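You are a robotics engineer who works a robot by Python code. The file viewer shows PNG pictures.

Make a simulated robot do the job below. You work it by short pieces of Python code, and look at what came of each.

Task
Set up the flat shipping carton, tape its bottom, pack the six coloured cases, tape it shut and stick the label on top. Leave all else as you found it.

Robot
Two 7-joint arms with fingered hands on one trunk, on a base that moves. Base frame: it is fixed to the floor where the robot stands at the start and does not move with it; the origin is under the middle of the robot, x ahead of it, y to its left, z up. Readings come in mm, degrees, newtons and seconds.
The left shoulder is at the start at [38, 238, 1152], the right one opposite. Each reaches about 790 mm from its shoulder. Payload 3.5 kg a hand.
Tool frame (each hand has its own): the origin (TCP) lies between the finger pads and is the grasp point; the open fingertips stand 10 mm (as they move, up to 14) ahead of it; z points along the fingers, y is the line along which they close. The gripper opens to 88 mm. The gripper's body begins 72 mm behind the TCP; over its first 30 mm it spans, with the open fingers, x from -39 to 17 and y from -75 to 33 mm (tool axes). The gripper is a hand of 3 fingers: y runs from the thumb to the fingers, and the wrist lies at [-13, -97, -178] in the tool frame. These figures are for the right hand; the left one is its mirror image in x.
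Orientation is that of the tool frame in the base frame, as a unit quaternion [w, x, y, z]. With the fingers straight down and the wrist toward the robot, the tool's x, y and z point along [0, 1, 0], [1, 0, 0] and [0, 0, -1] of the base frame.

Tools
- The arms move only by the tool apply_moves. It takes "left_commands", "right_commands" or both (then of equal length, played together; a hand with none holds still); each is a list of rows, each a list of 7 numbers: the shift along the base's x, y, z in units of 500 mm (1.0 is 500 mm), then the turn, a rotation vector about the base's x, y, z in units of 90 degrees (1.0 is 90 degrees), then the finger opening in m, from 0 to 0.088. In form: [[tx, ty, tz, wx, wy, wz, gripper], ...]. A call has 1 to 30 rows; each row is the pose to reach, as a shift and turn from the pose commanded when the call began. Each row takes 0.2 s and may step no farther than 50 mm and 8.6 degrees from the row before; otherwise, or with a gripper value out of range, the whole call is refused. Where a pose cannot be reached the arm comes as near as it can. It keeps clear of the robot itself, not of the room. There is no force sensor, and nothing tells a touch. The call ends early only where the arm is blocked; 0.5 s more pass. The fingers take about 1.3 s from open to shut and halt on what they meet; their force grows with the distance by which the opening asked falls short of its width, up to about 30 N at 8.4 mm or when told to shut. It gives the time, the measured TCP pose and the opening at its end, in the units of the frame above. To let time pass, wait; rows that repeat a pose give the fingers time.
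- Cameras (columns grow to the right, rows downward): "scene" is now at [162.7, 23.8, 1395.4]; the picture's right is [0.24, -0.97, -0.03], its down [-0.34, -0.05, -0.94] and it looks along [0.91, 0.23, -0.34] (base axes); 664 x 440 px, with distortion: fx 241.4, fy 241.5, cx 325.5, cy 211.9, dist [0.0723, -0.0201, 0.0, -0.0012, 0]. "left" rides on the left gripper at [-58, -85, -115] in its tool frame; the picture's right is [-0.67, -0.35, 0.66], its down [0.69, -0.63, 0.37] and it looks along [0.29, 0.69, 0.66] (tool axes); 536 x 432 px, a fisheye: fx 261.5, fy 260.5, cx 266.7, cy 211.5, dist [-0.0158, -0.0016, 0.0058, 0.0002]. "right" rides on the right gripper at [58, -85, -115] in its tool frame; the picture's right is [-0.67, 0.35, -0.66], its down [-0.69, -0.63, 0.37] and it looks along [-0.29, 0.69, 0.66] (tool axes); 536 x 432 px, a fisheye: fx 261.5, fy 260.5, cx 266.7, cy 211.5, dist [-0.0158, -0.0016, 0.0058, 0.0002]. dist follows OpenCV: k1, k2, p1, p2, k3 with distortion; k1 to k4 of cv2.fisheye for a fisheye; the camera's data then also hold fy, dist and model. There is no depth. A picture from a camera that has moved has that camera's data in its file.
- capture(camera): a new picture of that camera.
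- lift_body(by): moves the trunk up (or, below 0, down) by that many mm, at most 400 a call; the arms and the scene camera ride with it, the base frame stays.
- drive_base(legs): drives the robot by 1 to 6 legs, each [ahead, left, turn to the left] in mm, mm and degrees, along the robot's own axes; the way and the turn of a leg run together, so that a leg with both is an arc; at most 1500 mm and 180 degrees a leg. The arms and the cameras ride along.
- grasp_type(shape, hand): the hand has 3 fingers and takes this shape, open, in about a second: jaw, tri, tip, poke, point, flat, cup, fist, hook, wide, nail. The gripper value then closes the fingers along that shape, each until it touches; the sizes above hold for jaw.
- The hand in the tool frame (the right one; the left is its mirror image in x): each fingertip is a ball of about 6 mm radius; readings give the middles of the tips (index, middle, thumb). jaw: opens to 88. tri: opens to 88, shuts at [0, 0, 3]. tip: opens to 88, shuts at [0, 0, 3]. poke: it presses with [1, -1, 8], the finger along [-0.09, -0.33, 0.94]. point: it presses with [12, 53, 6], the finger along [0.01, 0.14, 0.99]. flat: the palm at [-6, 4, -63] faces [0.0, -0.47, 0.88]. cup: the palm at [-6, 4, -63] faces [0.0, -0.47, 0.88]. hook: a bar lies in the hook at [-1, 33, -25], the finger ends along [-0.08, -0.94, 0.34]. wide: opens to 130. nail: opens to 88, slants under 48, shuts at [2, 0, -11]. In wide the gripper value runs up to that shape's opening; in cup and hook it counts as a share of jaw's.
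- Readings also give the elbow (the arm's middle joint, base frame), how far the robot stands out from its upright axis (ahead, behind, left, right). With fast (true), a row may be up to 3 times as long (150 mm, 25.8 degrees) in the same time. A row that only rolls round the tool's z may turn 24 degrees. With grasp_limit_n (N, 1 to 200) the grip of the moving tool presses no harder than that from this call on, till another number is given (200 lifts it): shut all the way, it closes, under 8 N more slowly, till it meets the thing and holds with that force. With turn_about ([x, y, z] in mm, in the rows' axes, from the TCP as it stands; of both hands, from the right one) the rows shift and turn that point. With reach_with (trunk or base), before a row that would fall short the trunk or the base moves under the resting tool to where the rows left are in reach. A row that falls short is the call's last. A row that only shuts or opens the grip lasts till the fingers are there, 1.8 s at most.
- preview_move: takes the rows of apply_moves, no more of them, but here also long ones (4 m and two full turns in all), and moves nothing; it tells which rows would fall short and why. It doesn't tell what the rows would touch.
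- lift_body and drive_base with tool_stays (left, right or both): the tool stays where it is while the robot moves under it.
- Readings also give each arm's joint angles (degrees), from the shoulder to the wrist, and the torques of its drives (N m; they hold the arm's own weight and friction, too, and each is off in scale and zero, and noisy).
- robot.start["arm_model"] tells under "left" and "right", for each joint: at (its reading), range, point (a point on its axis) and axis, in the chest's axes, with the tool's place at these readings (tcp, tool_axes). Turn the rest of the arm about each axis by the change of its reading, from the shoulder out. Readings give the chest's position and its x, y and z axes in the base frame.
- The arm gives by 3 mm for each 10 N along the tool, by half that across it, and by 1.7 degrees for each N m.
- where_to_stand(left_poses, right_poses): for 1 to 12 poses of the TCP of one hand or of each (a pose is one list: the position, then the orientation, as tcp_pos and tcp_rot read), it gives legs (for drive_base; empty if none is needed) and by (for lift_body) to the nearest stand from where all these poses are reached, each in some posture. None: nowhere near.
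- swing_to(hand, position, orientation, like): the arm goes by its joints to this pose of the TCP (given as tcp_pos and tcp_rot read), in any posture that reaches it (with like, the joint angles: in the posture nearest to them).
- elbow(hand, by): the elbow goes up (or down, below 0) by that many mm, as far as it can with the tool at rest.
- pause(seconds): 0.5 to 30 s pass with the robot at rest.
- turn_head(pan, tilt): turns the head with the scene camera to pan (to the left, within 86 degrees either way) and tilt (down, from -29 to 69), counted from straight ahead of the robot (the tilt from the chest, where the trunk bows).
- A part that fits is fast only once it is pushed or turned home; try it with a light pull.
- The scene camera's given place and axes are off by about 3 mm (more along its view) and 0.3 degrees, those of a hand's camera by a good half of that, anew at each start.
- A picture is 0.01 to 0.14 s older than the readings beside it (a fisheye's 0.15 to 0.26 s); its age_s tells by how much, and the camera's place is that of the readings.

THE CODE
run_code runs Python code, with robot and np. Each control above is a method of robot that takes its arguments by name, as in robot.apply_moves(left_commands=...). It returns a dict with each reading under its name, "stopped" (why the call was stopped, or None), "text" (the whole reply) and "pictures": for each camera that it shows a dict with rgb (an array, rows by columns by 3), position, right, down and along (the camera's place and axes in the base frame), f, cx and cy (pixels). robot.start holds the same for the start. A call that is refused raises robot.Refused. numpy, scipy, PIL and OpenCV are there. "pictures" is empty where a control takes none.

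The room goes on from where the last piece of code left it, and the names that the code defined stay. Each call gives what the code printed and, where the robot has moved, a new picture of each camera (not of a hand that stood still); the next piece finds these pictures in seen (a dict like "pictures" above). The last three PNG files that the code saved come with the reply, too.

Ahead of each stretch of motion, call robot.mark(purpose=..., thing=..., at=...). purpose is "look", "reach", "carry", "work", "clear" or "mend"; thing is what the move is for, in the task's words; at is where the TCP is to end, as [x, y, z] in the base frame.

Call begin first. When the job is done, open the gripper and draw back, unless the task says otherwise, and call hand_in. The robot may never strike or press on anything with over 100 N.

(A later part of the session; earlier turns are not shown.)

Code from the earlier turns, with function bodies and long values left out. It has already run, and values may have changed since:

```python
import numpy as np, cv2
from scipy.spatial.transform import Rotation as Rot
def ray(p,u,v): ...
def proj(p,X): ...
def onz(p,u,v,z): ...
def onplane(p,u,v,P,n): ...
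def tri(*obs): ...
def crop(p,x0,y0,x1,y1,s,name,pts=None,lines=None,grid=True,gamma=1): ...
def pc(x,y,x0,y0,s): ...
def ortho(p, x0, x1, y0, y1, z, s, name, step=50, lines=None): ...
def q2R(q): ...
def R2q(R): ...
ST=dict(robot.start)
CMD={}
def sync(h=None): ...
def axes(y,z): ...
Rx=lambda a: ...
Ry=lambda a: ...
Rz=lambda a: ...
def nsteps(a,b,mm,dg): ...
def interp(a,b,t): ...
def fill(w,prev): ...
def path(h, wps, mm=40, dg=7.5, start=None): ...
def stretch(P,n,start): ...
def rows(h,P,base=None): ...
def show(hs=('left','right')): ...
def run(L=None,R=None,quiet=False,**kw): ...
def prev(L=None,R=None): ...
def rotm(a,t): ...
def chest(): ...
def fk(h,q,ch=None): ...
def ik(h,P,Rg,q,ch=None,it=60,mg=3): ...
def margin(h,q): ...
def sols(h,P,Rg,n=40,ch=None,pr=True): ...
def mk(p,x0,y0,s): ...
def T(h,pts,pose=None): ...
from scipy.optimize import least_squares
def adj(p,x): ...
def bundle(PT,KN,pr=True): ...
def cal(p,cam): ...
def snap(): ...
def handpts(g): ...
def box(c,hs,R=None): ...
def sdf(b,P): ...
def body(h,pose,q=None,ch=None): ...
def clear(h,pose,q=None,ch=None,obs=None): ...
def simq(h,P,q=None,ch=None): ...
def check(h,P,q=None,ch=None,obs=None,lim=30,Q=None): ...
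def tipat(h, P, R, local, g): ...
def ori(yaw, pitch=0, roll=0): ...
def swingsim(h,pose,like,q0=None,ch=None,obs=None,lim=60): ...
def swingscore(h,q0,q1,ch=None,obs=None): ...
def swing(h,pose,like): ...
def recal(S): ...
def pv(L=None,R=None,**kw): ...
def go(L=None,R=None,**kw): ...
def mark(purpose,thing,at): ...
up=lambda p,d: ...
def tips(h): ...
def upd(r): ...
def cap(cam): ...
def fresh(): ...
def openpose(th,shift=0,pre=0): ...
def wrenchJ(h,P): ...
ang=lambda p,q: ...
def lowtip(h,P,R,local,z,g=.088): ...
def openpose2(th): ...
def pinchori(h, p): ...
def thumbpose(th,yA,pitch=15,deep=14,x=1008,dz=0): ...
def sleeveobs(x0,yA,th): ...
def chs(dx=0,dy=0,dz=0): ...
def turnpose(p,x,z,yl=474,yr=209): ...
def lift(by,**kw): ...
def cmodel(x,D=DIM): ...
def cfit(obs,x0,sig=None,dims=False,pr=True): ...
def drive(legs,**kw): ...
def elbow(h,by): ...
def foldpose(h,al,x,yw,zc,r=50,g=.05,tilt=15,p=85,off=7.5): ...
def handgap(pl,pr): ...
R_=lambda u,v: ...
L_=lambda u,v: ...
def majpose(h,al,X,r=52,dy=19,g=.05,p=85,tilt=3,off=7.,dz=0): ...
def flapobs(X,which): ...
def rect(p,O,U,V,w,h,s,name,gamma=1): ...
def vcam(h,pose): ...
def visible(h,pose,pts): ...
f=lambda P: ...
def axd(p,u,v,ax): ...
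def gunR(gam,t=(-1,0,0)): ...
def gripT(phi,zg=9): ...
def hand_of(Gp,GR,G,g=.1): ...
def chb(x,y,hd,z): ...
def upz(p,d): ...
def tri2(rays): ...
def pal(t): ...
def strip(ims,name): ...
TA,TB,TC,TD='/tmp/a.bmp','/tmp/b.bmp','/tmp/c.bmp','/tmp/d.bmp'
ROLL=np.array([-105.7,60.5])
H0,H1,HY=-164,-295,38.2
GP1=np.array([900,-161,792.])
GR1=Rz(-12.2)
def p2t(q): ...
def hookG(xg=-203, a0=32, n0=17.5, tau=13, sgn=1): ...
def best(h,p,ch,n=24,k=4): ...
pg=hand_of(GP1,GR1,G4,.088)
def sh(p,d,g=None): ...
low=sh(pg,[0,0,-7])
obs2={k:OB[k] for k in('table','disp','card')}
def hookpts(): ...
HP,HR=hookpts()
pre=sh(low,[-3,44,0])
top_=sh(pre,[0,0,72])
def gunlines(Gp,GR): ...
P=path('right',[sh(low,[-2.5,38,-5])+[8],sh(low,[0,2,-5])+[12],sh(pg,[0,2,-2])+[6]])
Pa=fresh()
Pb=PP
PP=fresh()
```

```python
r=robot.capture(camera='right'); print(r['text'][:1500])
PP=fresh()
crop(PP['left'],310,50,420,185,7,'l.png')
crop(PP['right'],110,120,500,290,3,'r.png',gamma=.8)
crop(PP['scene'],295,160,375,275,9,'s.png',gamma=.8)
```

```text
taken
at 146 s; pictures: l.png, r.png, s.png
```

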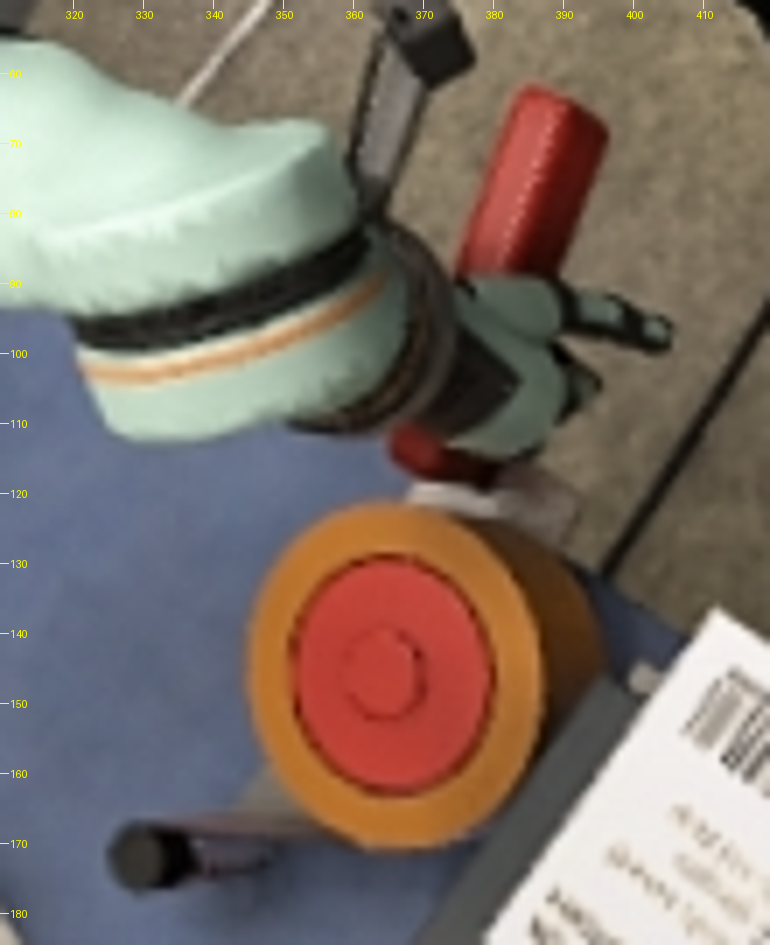

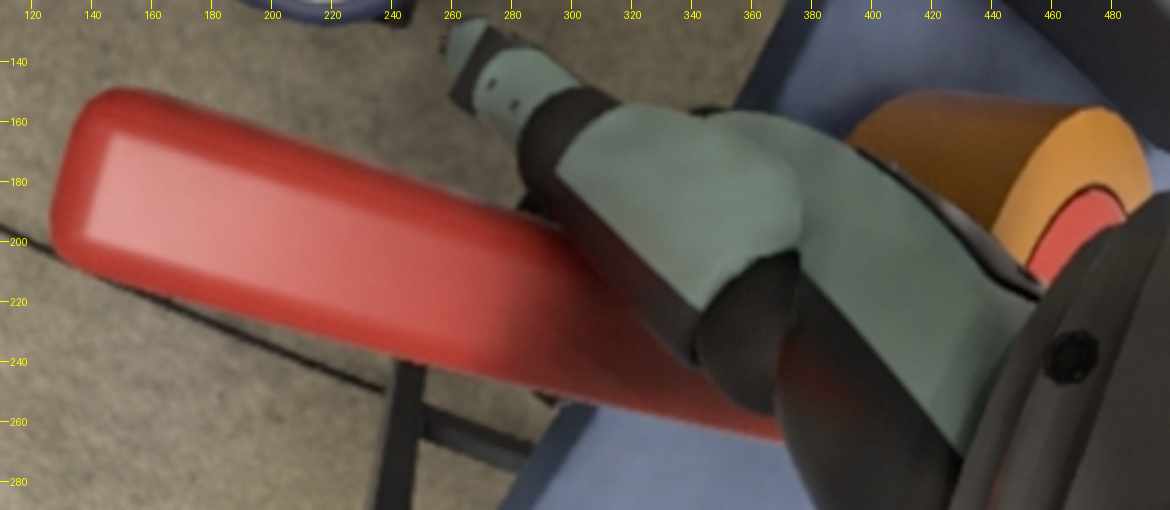

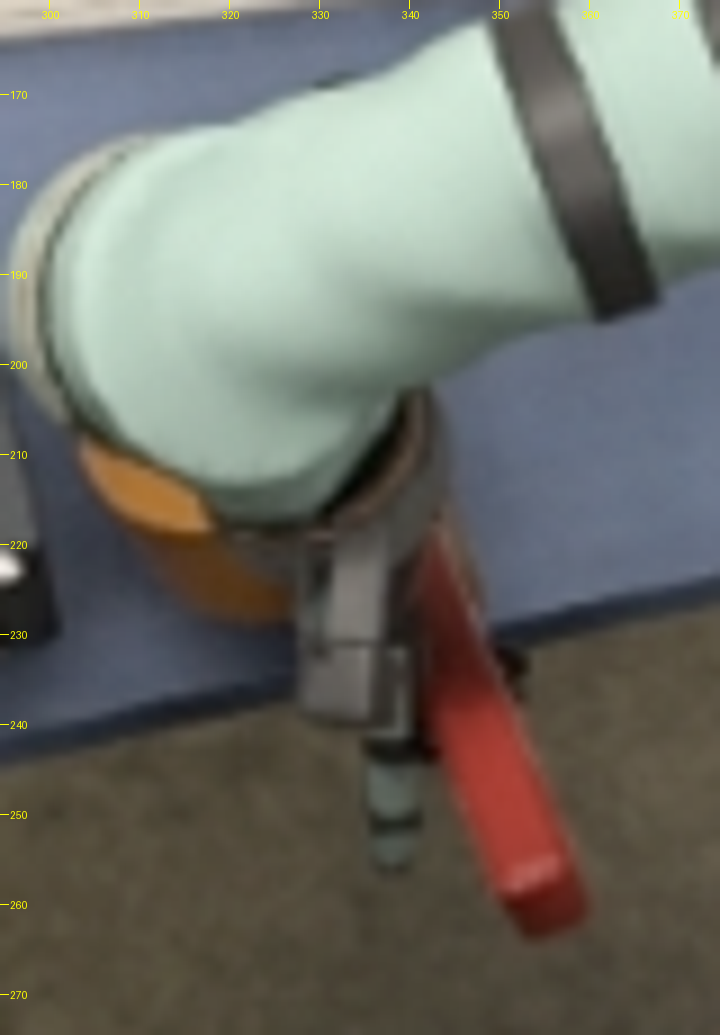

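```python
def sd_handle(X):
    d=np.abs(X-[(H0+H1)/2,HY,0])-np.array([(H0-H1)/2,10.3,15])+4; return np.linalg.norm(np.maximum(d,0),axis=1)+np.minimum(d.max(1),0)-4
def sd_cyl(X,c,r,h):
    d=np.stack([np.linalg.norm(X[:,:2]-c,axis=1)-r,np.abs(X[:,2])-h],1); return np.linalg.norm(np.maximum(d,0),axis=1)+np.minimum(d.max(1),0)
SD={'handle':sd_handle,'roll':lambda X:sd_cyl(X,ROLL,54,24),'roller':lambda X:sd_cyl(X,[0,0],12,24.5)}
CEN={'handle':[(H0+H1)/2,HY,0],'roll':[*ROLL,0],'roller':[0,0,0]}
GPT={'roll':[*ROLL,24],'roller':[0,0,24.5],'knob':[*ROLL,29],'roller-':[0,0,-24.5],'roll-':[*ROLL,-24]}
def rayd(p,u,v):
    r=ray(p,u,v); return np.array(r[1] if isinstance(r,tuple) else r,float).ravel()
def gfit(F,Gp,GR,sig=(30,15),pr=True):
    rays=[(np.array(p['position'],float),rayd(p,u,v)) for p,k,u,v in F]
    piv=np.array([-200,HY,0.])
    def pose(x):
        R=Rot.from_rotvec(np.radians(x[3:]))*GR; return Gp+GR.apply(piv)+x[:3]-R.apply(piv),R
    def raw(x):
        P,R=pose(x); out=[]
        for (p,k,u,v),(c,d) in zip(F,rays):
            c=R.inv().apply(c-P); d=R.inv().apply(d/np.linalg.norm(d))
            if k.startswith('@'): e=np.array(GPT[k[1:]])-c; out.append(e-d*(e@d))
            elif k in('rim','rim-','hub'):
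                z=-24 if k=='rim-' else 24; X=c+d*(z-c[2])/d[2]; n=X[:2]-ROLL; nn=n/np.linalg.norm(n); tg=np.array([-nn[1],nn[0],0]); m=np.cross(tg,d); m/=np.linalg.norm(m)
                out.append([(np.linalg.norm(n)-(37 if k=='hub' else 54))*abs(m[:2]@nn)])
            else:
                t0=(np.array(CEN[k])-c)@d; X=c+np.linspace(t0-110,t0+110,441)[:,None]*d; out.append([SD[k](X).min()])
        return out
    s=least_squares(lambda x:np.r_[np.concatenate(raw(x))/1.2,x[:3]/sig[0],x[3:]/sig[1]],np.zeros(6),loss='soft_l1',f_scale=2.,diff_step=None,x_scale=1.)
    P,R=pose(s.x)
    if pr: print('roller',P.round(1),'euler zyx',R.as_euler('ZYX',degrees=True).round(1)); print([(p['cam'][0]+k,round(float(e[0] if len(e)==1 else np.linalg.norm(e)),1)) for (p,k,u,v),e in zip(F,raw(s.x))])
    return P,R
def feats(p,**kw): return [(p,k.replace('at_','@').replace('_m','-'),u,v) for k,L in kw.items() for u,v in L]
def meas(h): return [np.array(ST[h+'_tcp_pos'],float),q2R(ST[h+'_tcp_rot'])]
def ingun(P,R,h='right'):
    m=meas(h); return R.inv().apply(m[0]-P),R.inv()*m[1]
F=feats(PP['left'],rim=[(345,145),(366,121),(387,146),(366,170.5)],at_roller=[(329,171.5)],handle=[(375,87),(383,63.5),(396,69),(389,88)])
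F+=feats(PP['right'],handle=[(160,150.5),(220,171),(290,195),(160,217),(240,239),(360,265),(128,185)],rim=[(473,156),(440,195),(492,180)],roll=[(440,151.5)])
F+=feats(PP['scene'],handle=[(349,258),(359.7,260),(355,263.7),(343.3,245),(351,238)],rim=[(303.5,210),(316,218.5)])
GP2,GR2=gfit(F,GP1+[15,60,10],Rz(6)*Ry(8))
Gm=ingun(GP2,GR2); print(Gm[0])
inv=Gm[1].inv(); Hc=inv.apply(np.array([[-170,HY,0],[-209,HY,0],[-290,HY,0]])-Gm[0]); print(pal(Hc))
print('gun y,z in palm',pal(inv.apply(np.array([[0,100,0],[0,0,100.]]))+[0,4,-63]))
crop(PP['left'],310,50,420,185,6,TA,lines=gunlines(GP2,GR2)); crop(PP['scene'],295,160,375,275,7,TB,lines=gunlines(GP2,GR2)); strip([TA,TB],'l.png')
print('lowest',[ (n,round(float((GR2.apply(v)+GP2)[2]),1)) for n,v in (('nose',[0,0,-29]),('roll+y',[ROLL[0],ROLL[1]+54,-24]),('plate rear',[-181,77,-29]))])
```

```text
roller [ 908.3 -115.9  792. ] euler zyx [ -1.3  17.  -16.6]
[('lrim', -1.0), ('lrim', 0.0), ('lrim', -0.4), ('lrim', -0.1), ('l@roller', 2.9), ('lhandle', 0.3), ('lhandle', 0.1), ('lhandle', 0.2), ('lhandle', -0.7), ('rhandle', -0.1), ('rhandle', -0.8), ('rhandle', -1.1), ('rhandle', -0.3), ('rhandle', 0.3), ('rhandle', 0.4), ('rhandle', -3.4), ('rrim', 0.6), ('rrim', 1.8), ('rrim', -0.1), ('rroll', 1.1), ('shandle', -0.3), ('shandle', -0.6), ('shandle', -0.9), ('shandle', 1.4), ('shandle', 0.4), ('srim', 3.6), ('srim', -0.9)]
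[-220.     8.6  -36.7]
[[-35.  14.  -0.]
 [ -1.   3.  15.]
 [ 70. -20.  46.]]
gun y,z in palm [[ 46.  27. -84.]
 [-14. -92. -37.]]
lowest [('nose', 765.5), ('roll+y', 769.7), ('plate rear', 797.4)]
at 146 s; pictures: l.png
```

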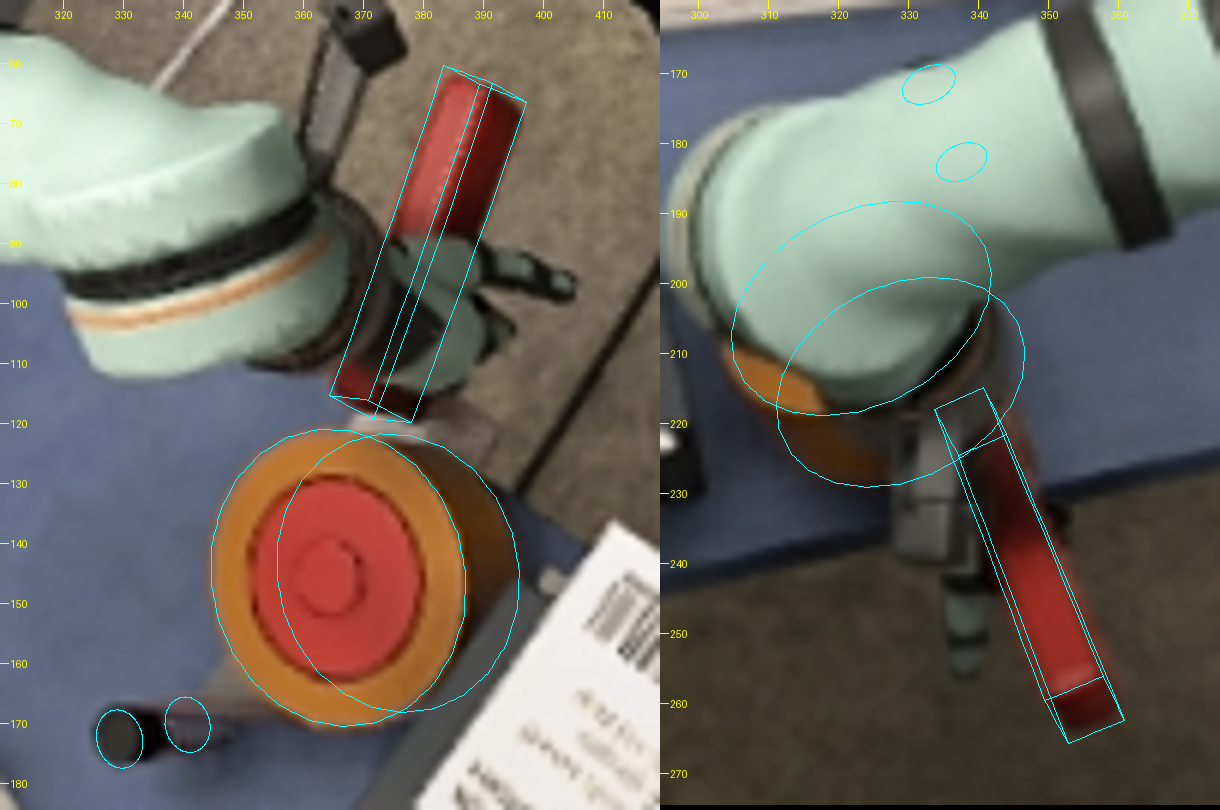

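```python
Pb=PP; mb=meas('right')
run(R=path('right',[sh(CMD['right'],[4,-8,30])],mm=6.5)); print(ST['right_fingertips'],pal(ST['right_fingertips']).tolist(),ST['right_joint torques'])
PP=fresh()
def gun_now(G,h='right'):
    m=meas(h); R=m[1]*G[1].inv(); return m[0]-R.apply(G[0]),R
gl=gunlines(*gun_now(Gm))
crop(PP['scene'],290,150,400,280,7,'s.png',lines=gl)
crop(Pb['right'],100,60,500,400,2,TA,grid=False,gamma=.7); crop(PP['right'],100,60,500,400,2,TB,grid=False,gamma=.7); strip([TA,TB],'r.png')
crop(PP['left'],290,30,440,190,6,'l.png',lines=gl)
```

```text
right pos [ 690.5 -121.9  849.5] err [-0.3 -0.2  1.6] [-0.1  0.1  0.5] w 16.5 q [  67.4   38.9  -89.4  109.4  112.8 -117.4   61.5] elbow [ 711.1 -295.6 1117.8]
base [400.6, 61.0, -0.9] chest [398.5, 60.9, 1212.1] t 147.7
[[5.6, 1.1, -29.4], [-8.6, -1.8, -28.7], [42.0, 40.8, -34.8]] [[6.0, 13.0, 31.0], [-9.0, 11.0, 33.0], [42.0, 46.0, 8.0]] [15.17, 2.78, 5.69, 1.64, 0.23, -0.3, 0.12]
at 148 s; pictures: scene, right, s.png, r.png, l.png
```

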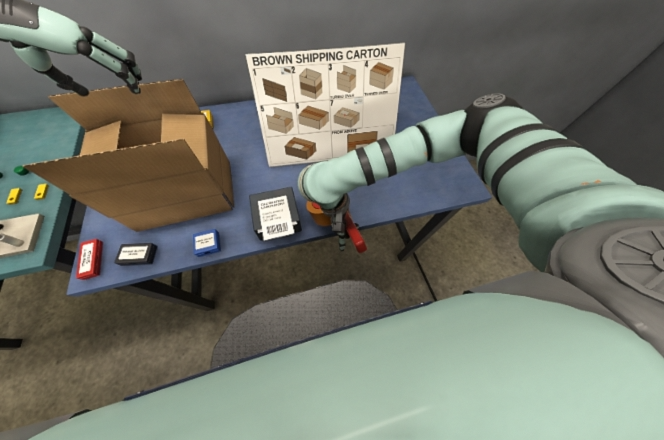

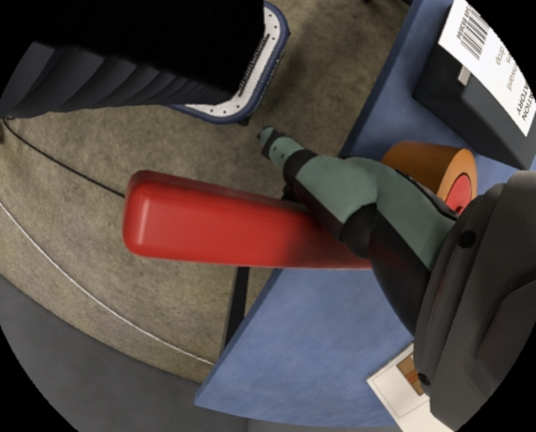

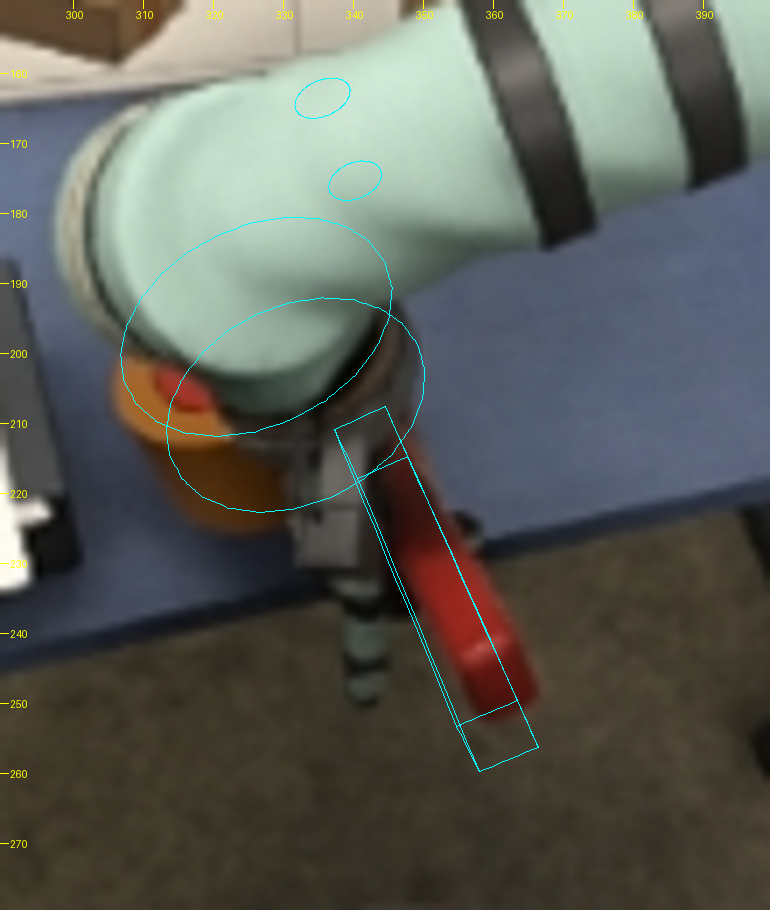

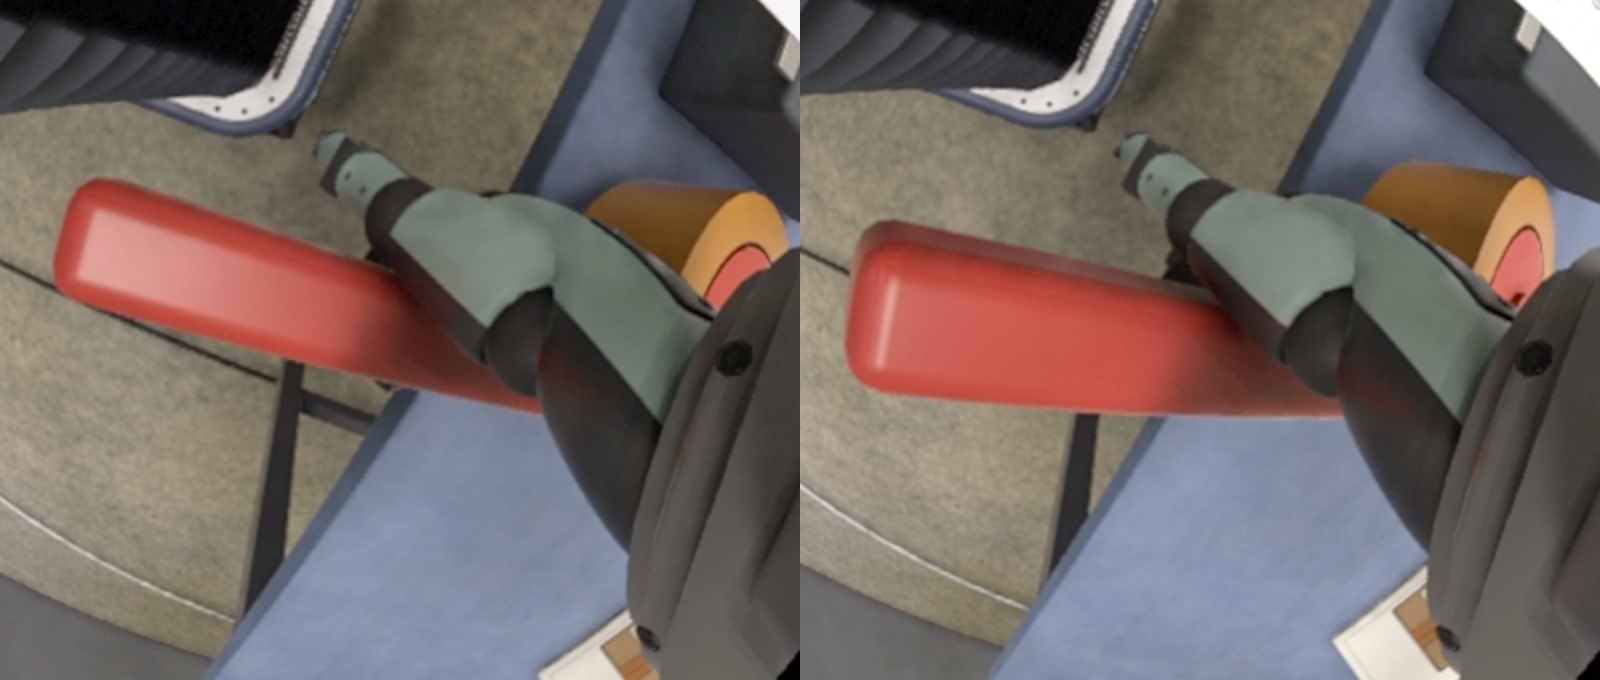

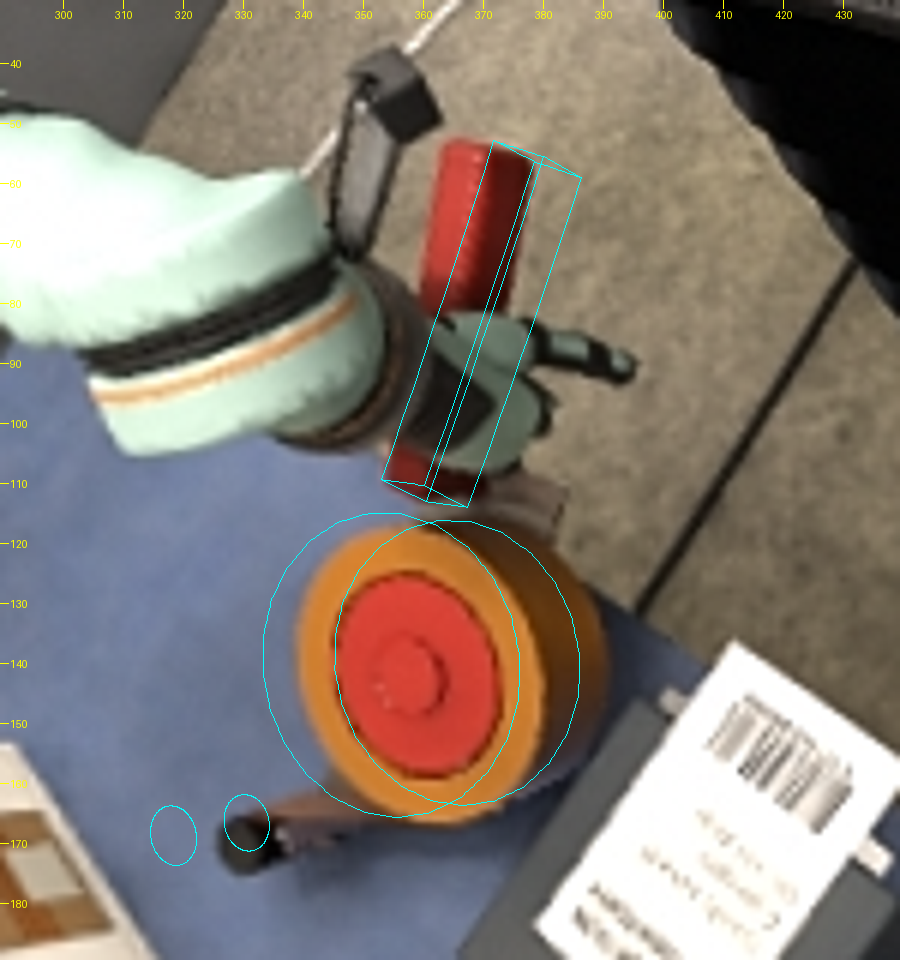

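```python
def about(p,c,R,d=(0,0,0),g=None): c=np.array(c,float); return [c+R.apply(np.array(p[0])-c)+d,R*p[1],p[2] if g is None else g]
mark('mend','tape gun',[680,-110,793])
c=[696,-80,792]; b=sh(pg,[0,2,-2])
e=about(b,c,Rz(-19),[-6,0,0])
P=path('right',[about(b,c,Rz(-8),[0,-4,30],0.)+[9],about(b,c,Rz(-19),[-6,0,4],0.)+[9],sh(e,[0,0,0],.045),sh(e,[0,0,-2],.088)],dg=4)
go(R=P); print(pal(ST['right_fingertips']).tolist())
PP=fresh()
crop(PP['scene'],290,150,400,290,6,TA); crop(PP['left'],290,30,440,190,5,TB); strip([TA,TB],'s.png')
```

```text
right pos [ 670.5 -109.1  791.1] err [ 0.2 -0.3  0.2] [-0.3  0.1  0.3] w 39.9 q [  60.1   36.1  -89.4   99.9  107.5 -108.6   68.1] elbow [ 693.6 -294.2 1080.7]
base [400.6, 61.0, -0.9] chest [398.0, 60.8, 1212.2] t 150.2
[[7.0, 51.0, 31.0], [-9.0, 53.0, 34.0], [42.0, 45.0, 7.0]]
at 150 s; pictures: scene, right, s.png
```

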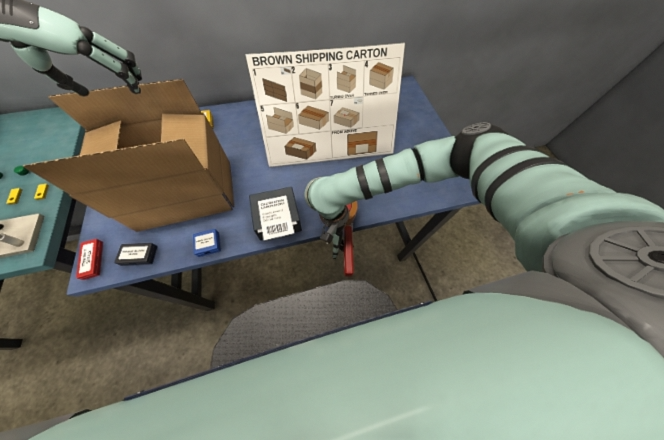

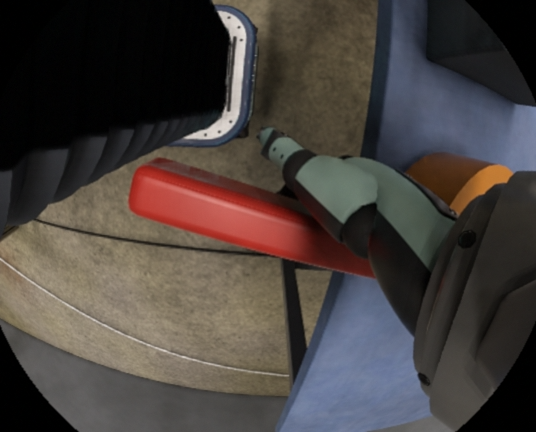

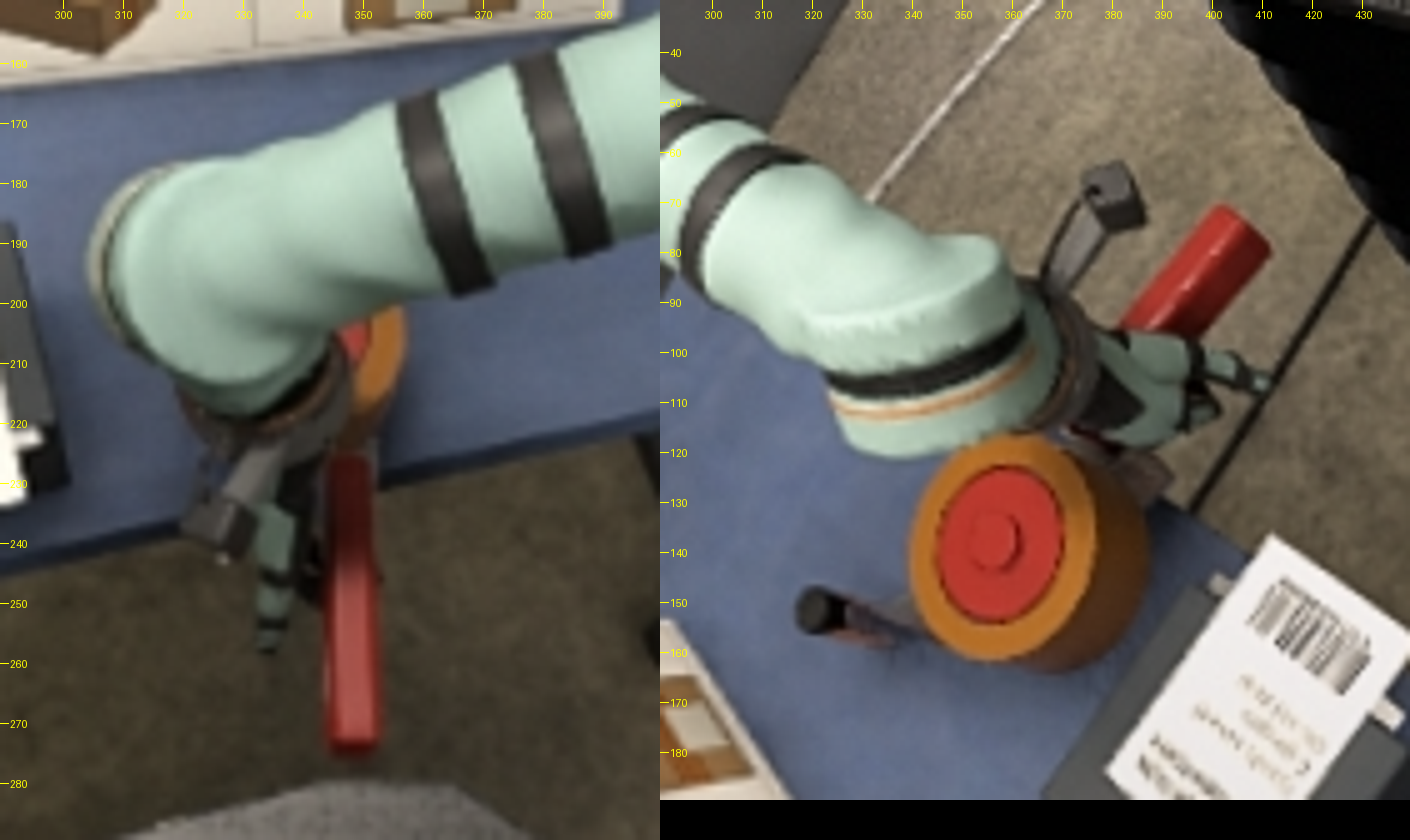

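```python
F=feats(PP['left'],at_roll=[(357.2,138.3)],at_roller=[(320.3,152)],handle=[(382,95),(399,73),(410.5,78.5),(399,96)])
F+=feats(PP['scene'],handle=[(344,270),(352.5,270),(344,240),(351.7,235),(348,275)])
GP1,GR1=gfit(F,np.array([890,-170,792.]),Rz(-17))
def gunobs(Gp,GR): return {'handle':box(Gp+GR.apply([-229.5,HY,0]),[65.5,10.5,15],GR),'plate':box(Gp+GR.apply([-130,52,-27]),[51,25,3],GR),'roll':box(Gp+GR.apply([-105.7,60.5,0]),[50,40,24],GR)}
obs2.update(gunobs(GP1,GR1)); print(tips('right'))
a=CMD['right']
P=path('right',[sh(a,[0,0,-9]),sh(a,[2,46,-9])+[16],sh(a,[2,48,75])+[30]])
for i,p in enumerate(P):
    X=T('right',HP,p); print(i,p[0].round(),{n:int((sdf(b,X)-HR).min()) for n,b in obs2.items()})
```

```text
roller [ 887.4 -181.3  787.5] euler zyx [-16.7   6.7  -6.4]
[('l@roll', 0.6), ('l@roller', 0.9), ('lhandle', -0.2), ('lhandle', 1.1), ('lhandle', -1.3), ('lhandle', -0.4), ('shandle', 1.4), ('shandle', -1.4), ('shandle', -1.3), ('shandle', 1.1), ('shandle', 5.6)]
[[683.5 -85.6 765.5]
 [693.5 -98.7 764.1]
 [675.  -43.3 771.8]]
0 [ 670. -109.  782.] {'table': 11, 'disp': 51, 'card': 247, 'handle': 1, 'plate': -3, 'roll': 17}
1 [671. -93. 782.] {'table': 11, 'disp': 38, 'card': 248, 'handle': 16, 'plate': 0, 'roll': 21}
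2 [672. -78. 782.] {'table': 11, 'disp': 26, 'card': 250, 'handle': 29, 'plate': 11, 'roll': 25}
3 [672. -63. 782.] {'table': 11, 'disp': 16, 'card': 251, 'handle': 37, 'plate': 26, 'roll': 30}
4 [672. -62. 810.] {'table': 19, 'disp': 24, 'card': 264, 'handle': 17, 'plate': 22, 'roll': 33}
5 [672. -61. 838.] {'table': 42, 'disp': 28, 'card': 277, 'handle': 13, 'plate': 32, 'roll': 39}
6 [672. -61. 866.] {'table': 69, 'disp': 38, 'card': 283, 'handle': 19, 'plate': 53, 'roll': 43}
at 150 s; pictures: none, as the robot has not moved
```

```python
F=F[:-1]+feats(PP['right'],handle=[(165,159),(230,180),(290,199),(140,215),(230,243),(340,269),(129.5,195)],rim=[(497,165),(452,200)],roll=[(460,158)])
GP1,GR1=gfit(F,np.array([890,-170,792.]),Rz(-17))
gl=gunlines(GP1,GR1)
crop(PP['scene'],310,180,380,290,6,TA,lines=gl); crop(PP['left'],305,60,425,170,6,TB,lines=gl); strip([TA,TB],'s.png')
crop(PP['right'],100,100,536,320,3,'r.png',lines=gl,gamma=.7)
```

```text
roller [ 888.7 -178.1  790.1] euler zyx [-16.2   6.1  -6.4]
[('l@roll', 0.4), ('l@roller', 0.9), ('lhandle', 0.8), ('lhandle', 2.1), ('lhandle', -1.5), ('lhandle', -1.5), ('shandle', 0.4), ('shandle', -0.3), ('shandle', -2.9), ('shandle', 2.8), ('rhandle', 1.3), ('rhandle', 0.6), ('rhandle', 0.5), ('rhandle', -1.1), ('rhandle', -0.4), ('rhandle', -0.8), ('rhandle', -1.0), ('rrim', 2.6), ('rrim', 0.8), ('rroll', 0.8)]
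at 150 s; pictures: s.png, r.png
```

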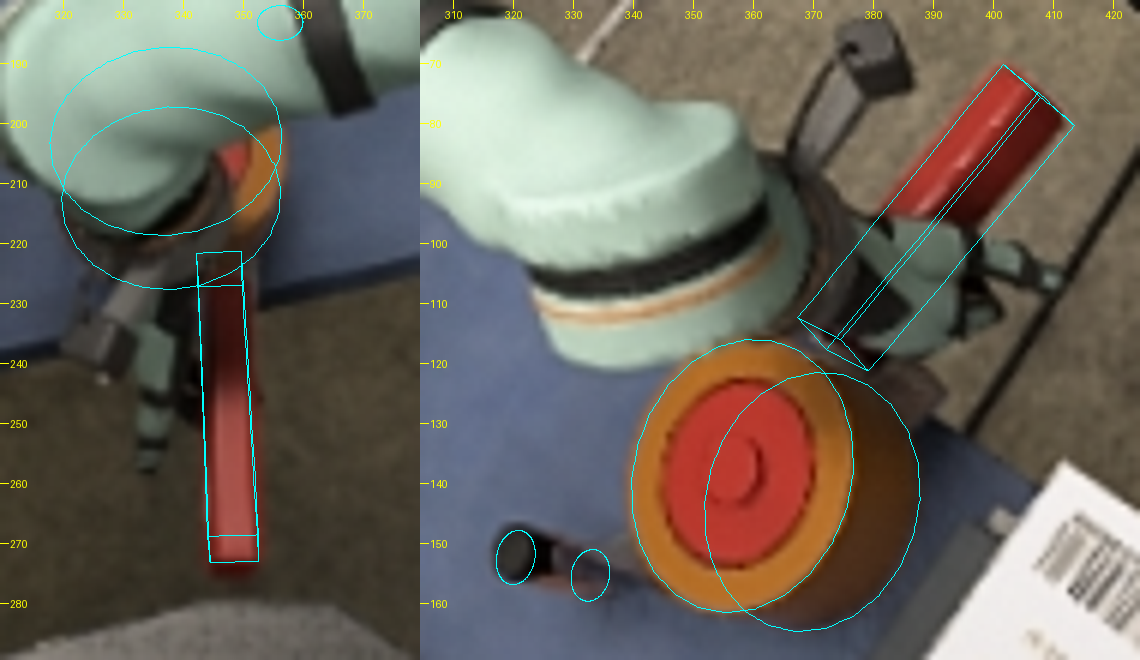

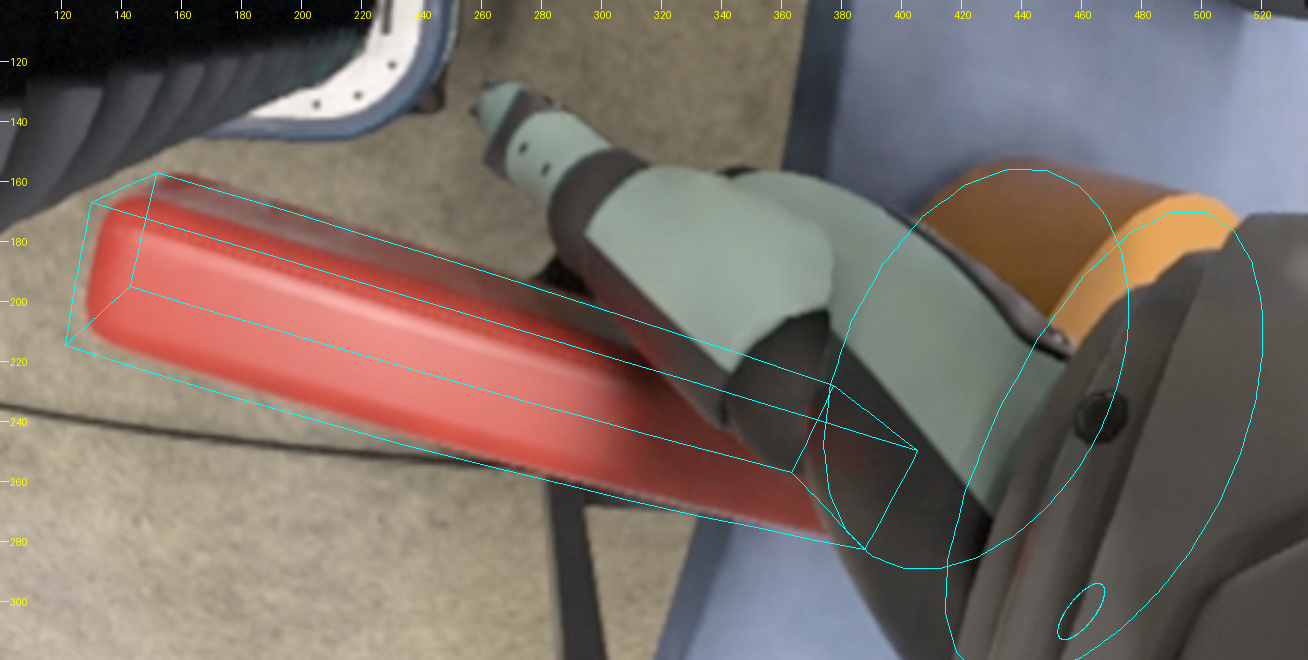

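```python
mark('clear','tape gun',[668,-60,866])
a=CMD['right']
run(R=path('right',[sh(a,[-1,0,-14]),sh(a,[-7,6,-17])],mm=7))
PP=fresh()
F=[]
gl=gunlines(np.array([888.7,-178,792]),Rz(-16.2))
crop(PP['scene'],310,180,380,290,6,TA,lines=gl); crop(PP['left'],305,60,425,170,6,TB,lines=gl); strip([TA,TB],'s.png')
crop(PP['right'],100,100,536,360,3,'r.png',lines=gl,gamma=.7)
```

```text
right pos [ 663.1 -101.4  774.3] err [-0.2  1.4  0.4] [-0.2  0.   0.4] w 40.2 q [  57.4   34.1  -88.8   97.9  104.9 -108.6   68.1] elbow [ 688.7 -287.9 1065. ]
base [400.6, 61.0, -0.9] chest [399.4, 61.3, 1211.9] t 151.6
at 152 s; pictures: scene, right, s.png, r.png
```

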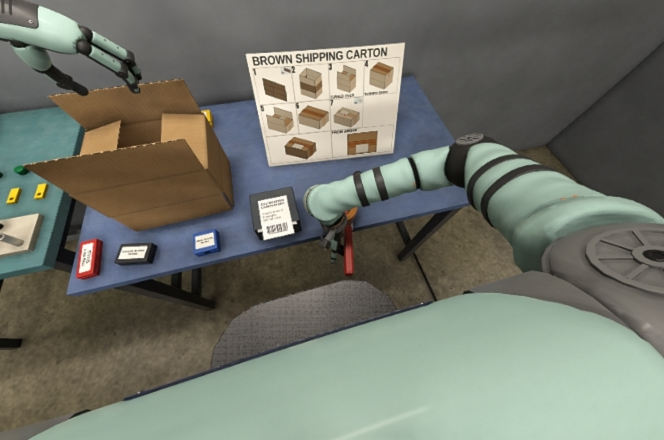

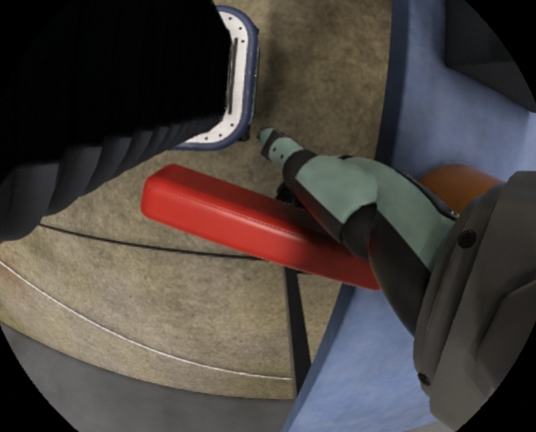

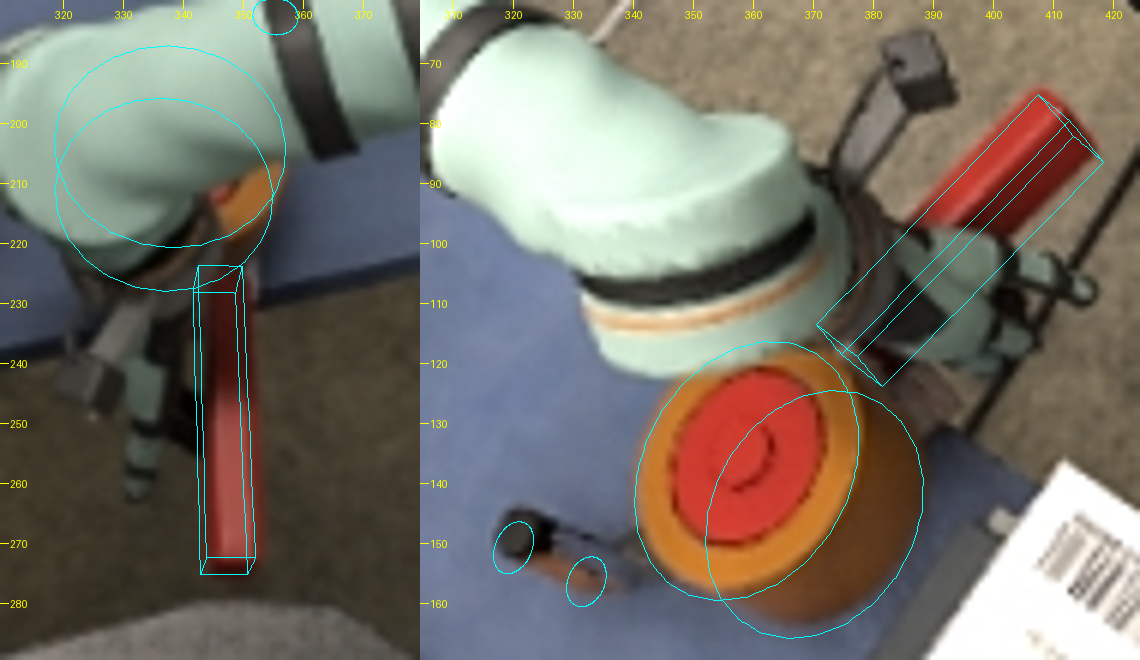

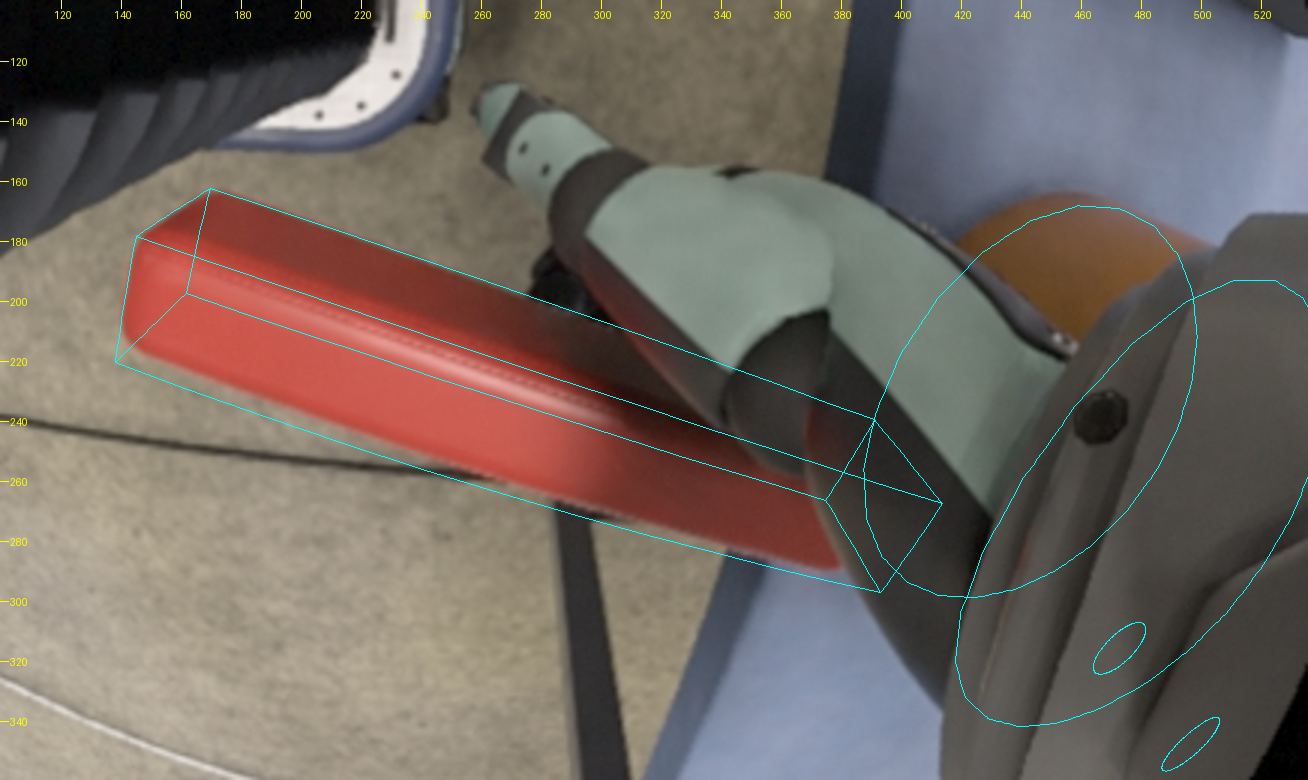

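```python
GP1,GR1=np.array([887.5,-180,792.]),Rz(-16.5); obs2.update(gunobs(GP1,GR1))
a=CMD['right']
P=path('right',[sh(a,[4,42,2])+[16],sh(a,[6,44,95])+[32],[np.array([760,-60,1010.]),interp(a,[a[0],pinchori('right',85),0],.5)[1],.088,45],[np.array([930,-30,1105.]),pinchori('right',85),.088,45]])
for i,p in enumerate(P):
    X=T('right',HP,p); d={n:int((sdf(b,X)-HR).min()) for n,b in obs2.items()}; print(i,p[0].round(),{k:v for k,v in d.items() if v<30})
print(pv(R=P))
```

```text
0 [665. -89. 775.] {'table': 17, 'handle': 16, 'plate': 10, 'roll': 27}
1 [666. -75. 775.] {'table': 16, 'disp': 20, 'handle': 19, 'plate': 16}
2 [667. -61. 776.] {'table': 15, 'disp': 11, 'handle': 27, 'plate': 27}
3 [668. -60. 807.] {'table': 21, 'disp': 25, 'handle': 13, 'plate': 27}
4 [669. -59. 838.] {'disp': 29, 'handle': 14}
5 [669. -59. 869.] {}
6 [684. -59. 892.] {}
7 [700. -59. 916.] {}
8 [715. -59. 939.] {}
9 [730. -60. 963.] {}
10 [745. -60. 986.] {}
11 [ 760.  -60. 1010.] {}
12 [ 788.  -55. 1026.] {}
13 [ 817.  -50. 1042.] {}
14 [ 845.  -45. 1058.] {}
15 [ 873.  -40. 1073.] {}
16 [ 902.  -35. 1089.] {}
17 [ 930.  -30. 1105.] {}
every row is in reach
right fingertips at the last pose, as now bent (base frame): [[923.0, -2.0, 1119.0], [938.0, 1.0, 1114.0], [885.0, 10.0, 1137.0]]
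at 152 s; pictures: scene
```

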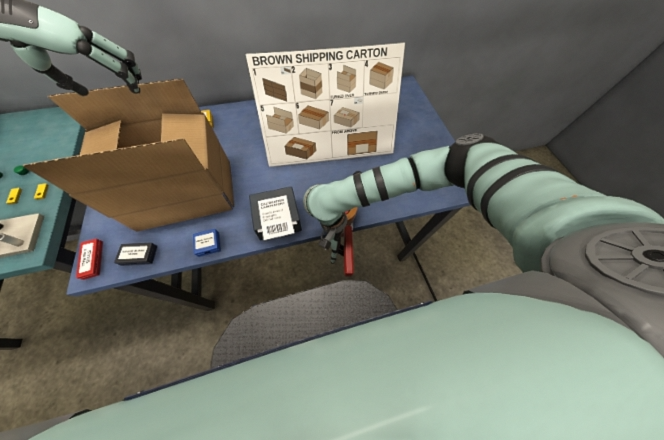

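```python
go(R=P)
mark('reach','carton',[1092,245,1050])
r=upd(robot.grasp_type(shape='jaw',hand='right')); CMD['right'][2]=.088
drive([[0,175,0.4],[112,97,0.4]]); CMD['right'][2]=.088
r=upd(robot.turn_head(pan=0,tilt=42))
PP=fresh()
X0=np.array([985,327,902,0,0,1,-2,8,0,75,75,0,0,0,0.])
for k,n in (('scene','s.png'),('left','l.png'),('right','r.png')):
    crop(PP[k],*( (150,60,520,330,3) if k=='scene' else (0,0,536,432,2)),n,lines=cmodel(X0)[1])
```

```text
right pos [ 928.8  -29.5 1106.6] err [-1.2  0.5  1.6] [-0.3 -0.   0.1] w 40.2 q [  71.6   39.4  -34.3   83.3  124.9 -104.6   -7.7] elbow [ 724.9 -297.  1164.3]
base [400.6, 61.0, -0.9] chest [398.6, 61.8, 1209.7] t 155.8
left pos [ 987.7  521.5 1169.1] err [0. 0. 0.] [0. 0. 0.] w 48.6 q [ 71.4  71.6 -38.7 105.6 136.3 -87.7 -18.7] elbow [ 759.3  805.5 1238.1]
right pos [1044.9  252.5 1107.1] err [0. 0. 0.] [0. 0. 0.] w 81.7 q [  71.6   39.4  -34.3   83.3  124.7 -104.6   -7.6] elbow [ 846.9  -15.6 1163.9]
base [516.8, 332.5, 0.1] chest [515.3, 335.2, 1210.2] t 159.9
took 3.2
at 162 s; pictures: scene, right, left, s.png, l.png, r.png
```

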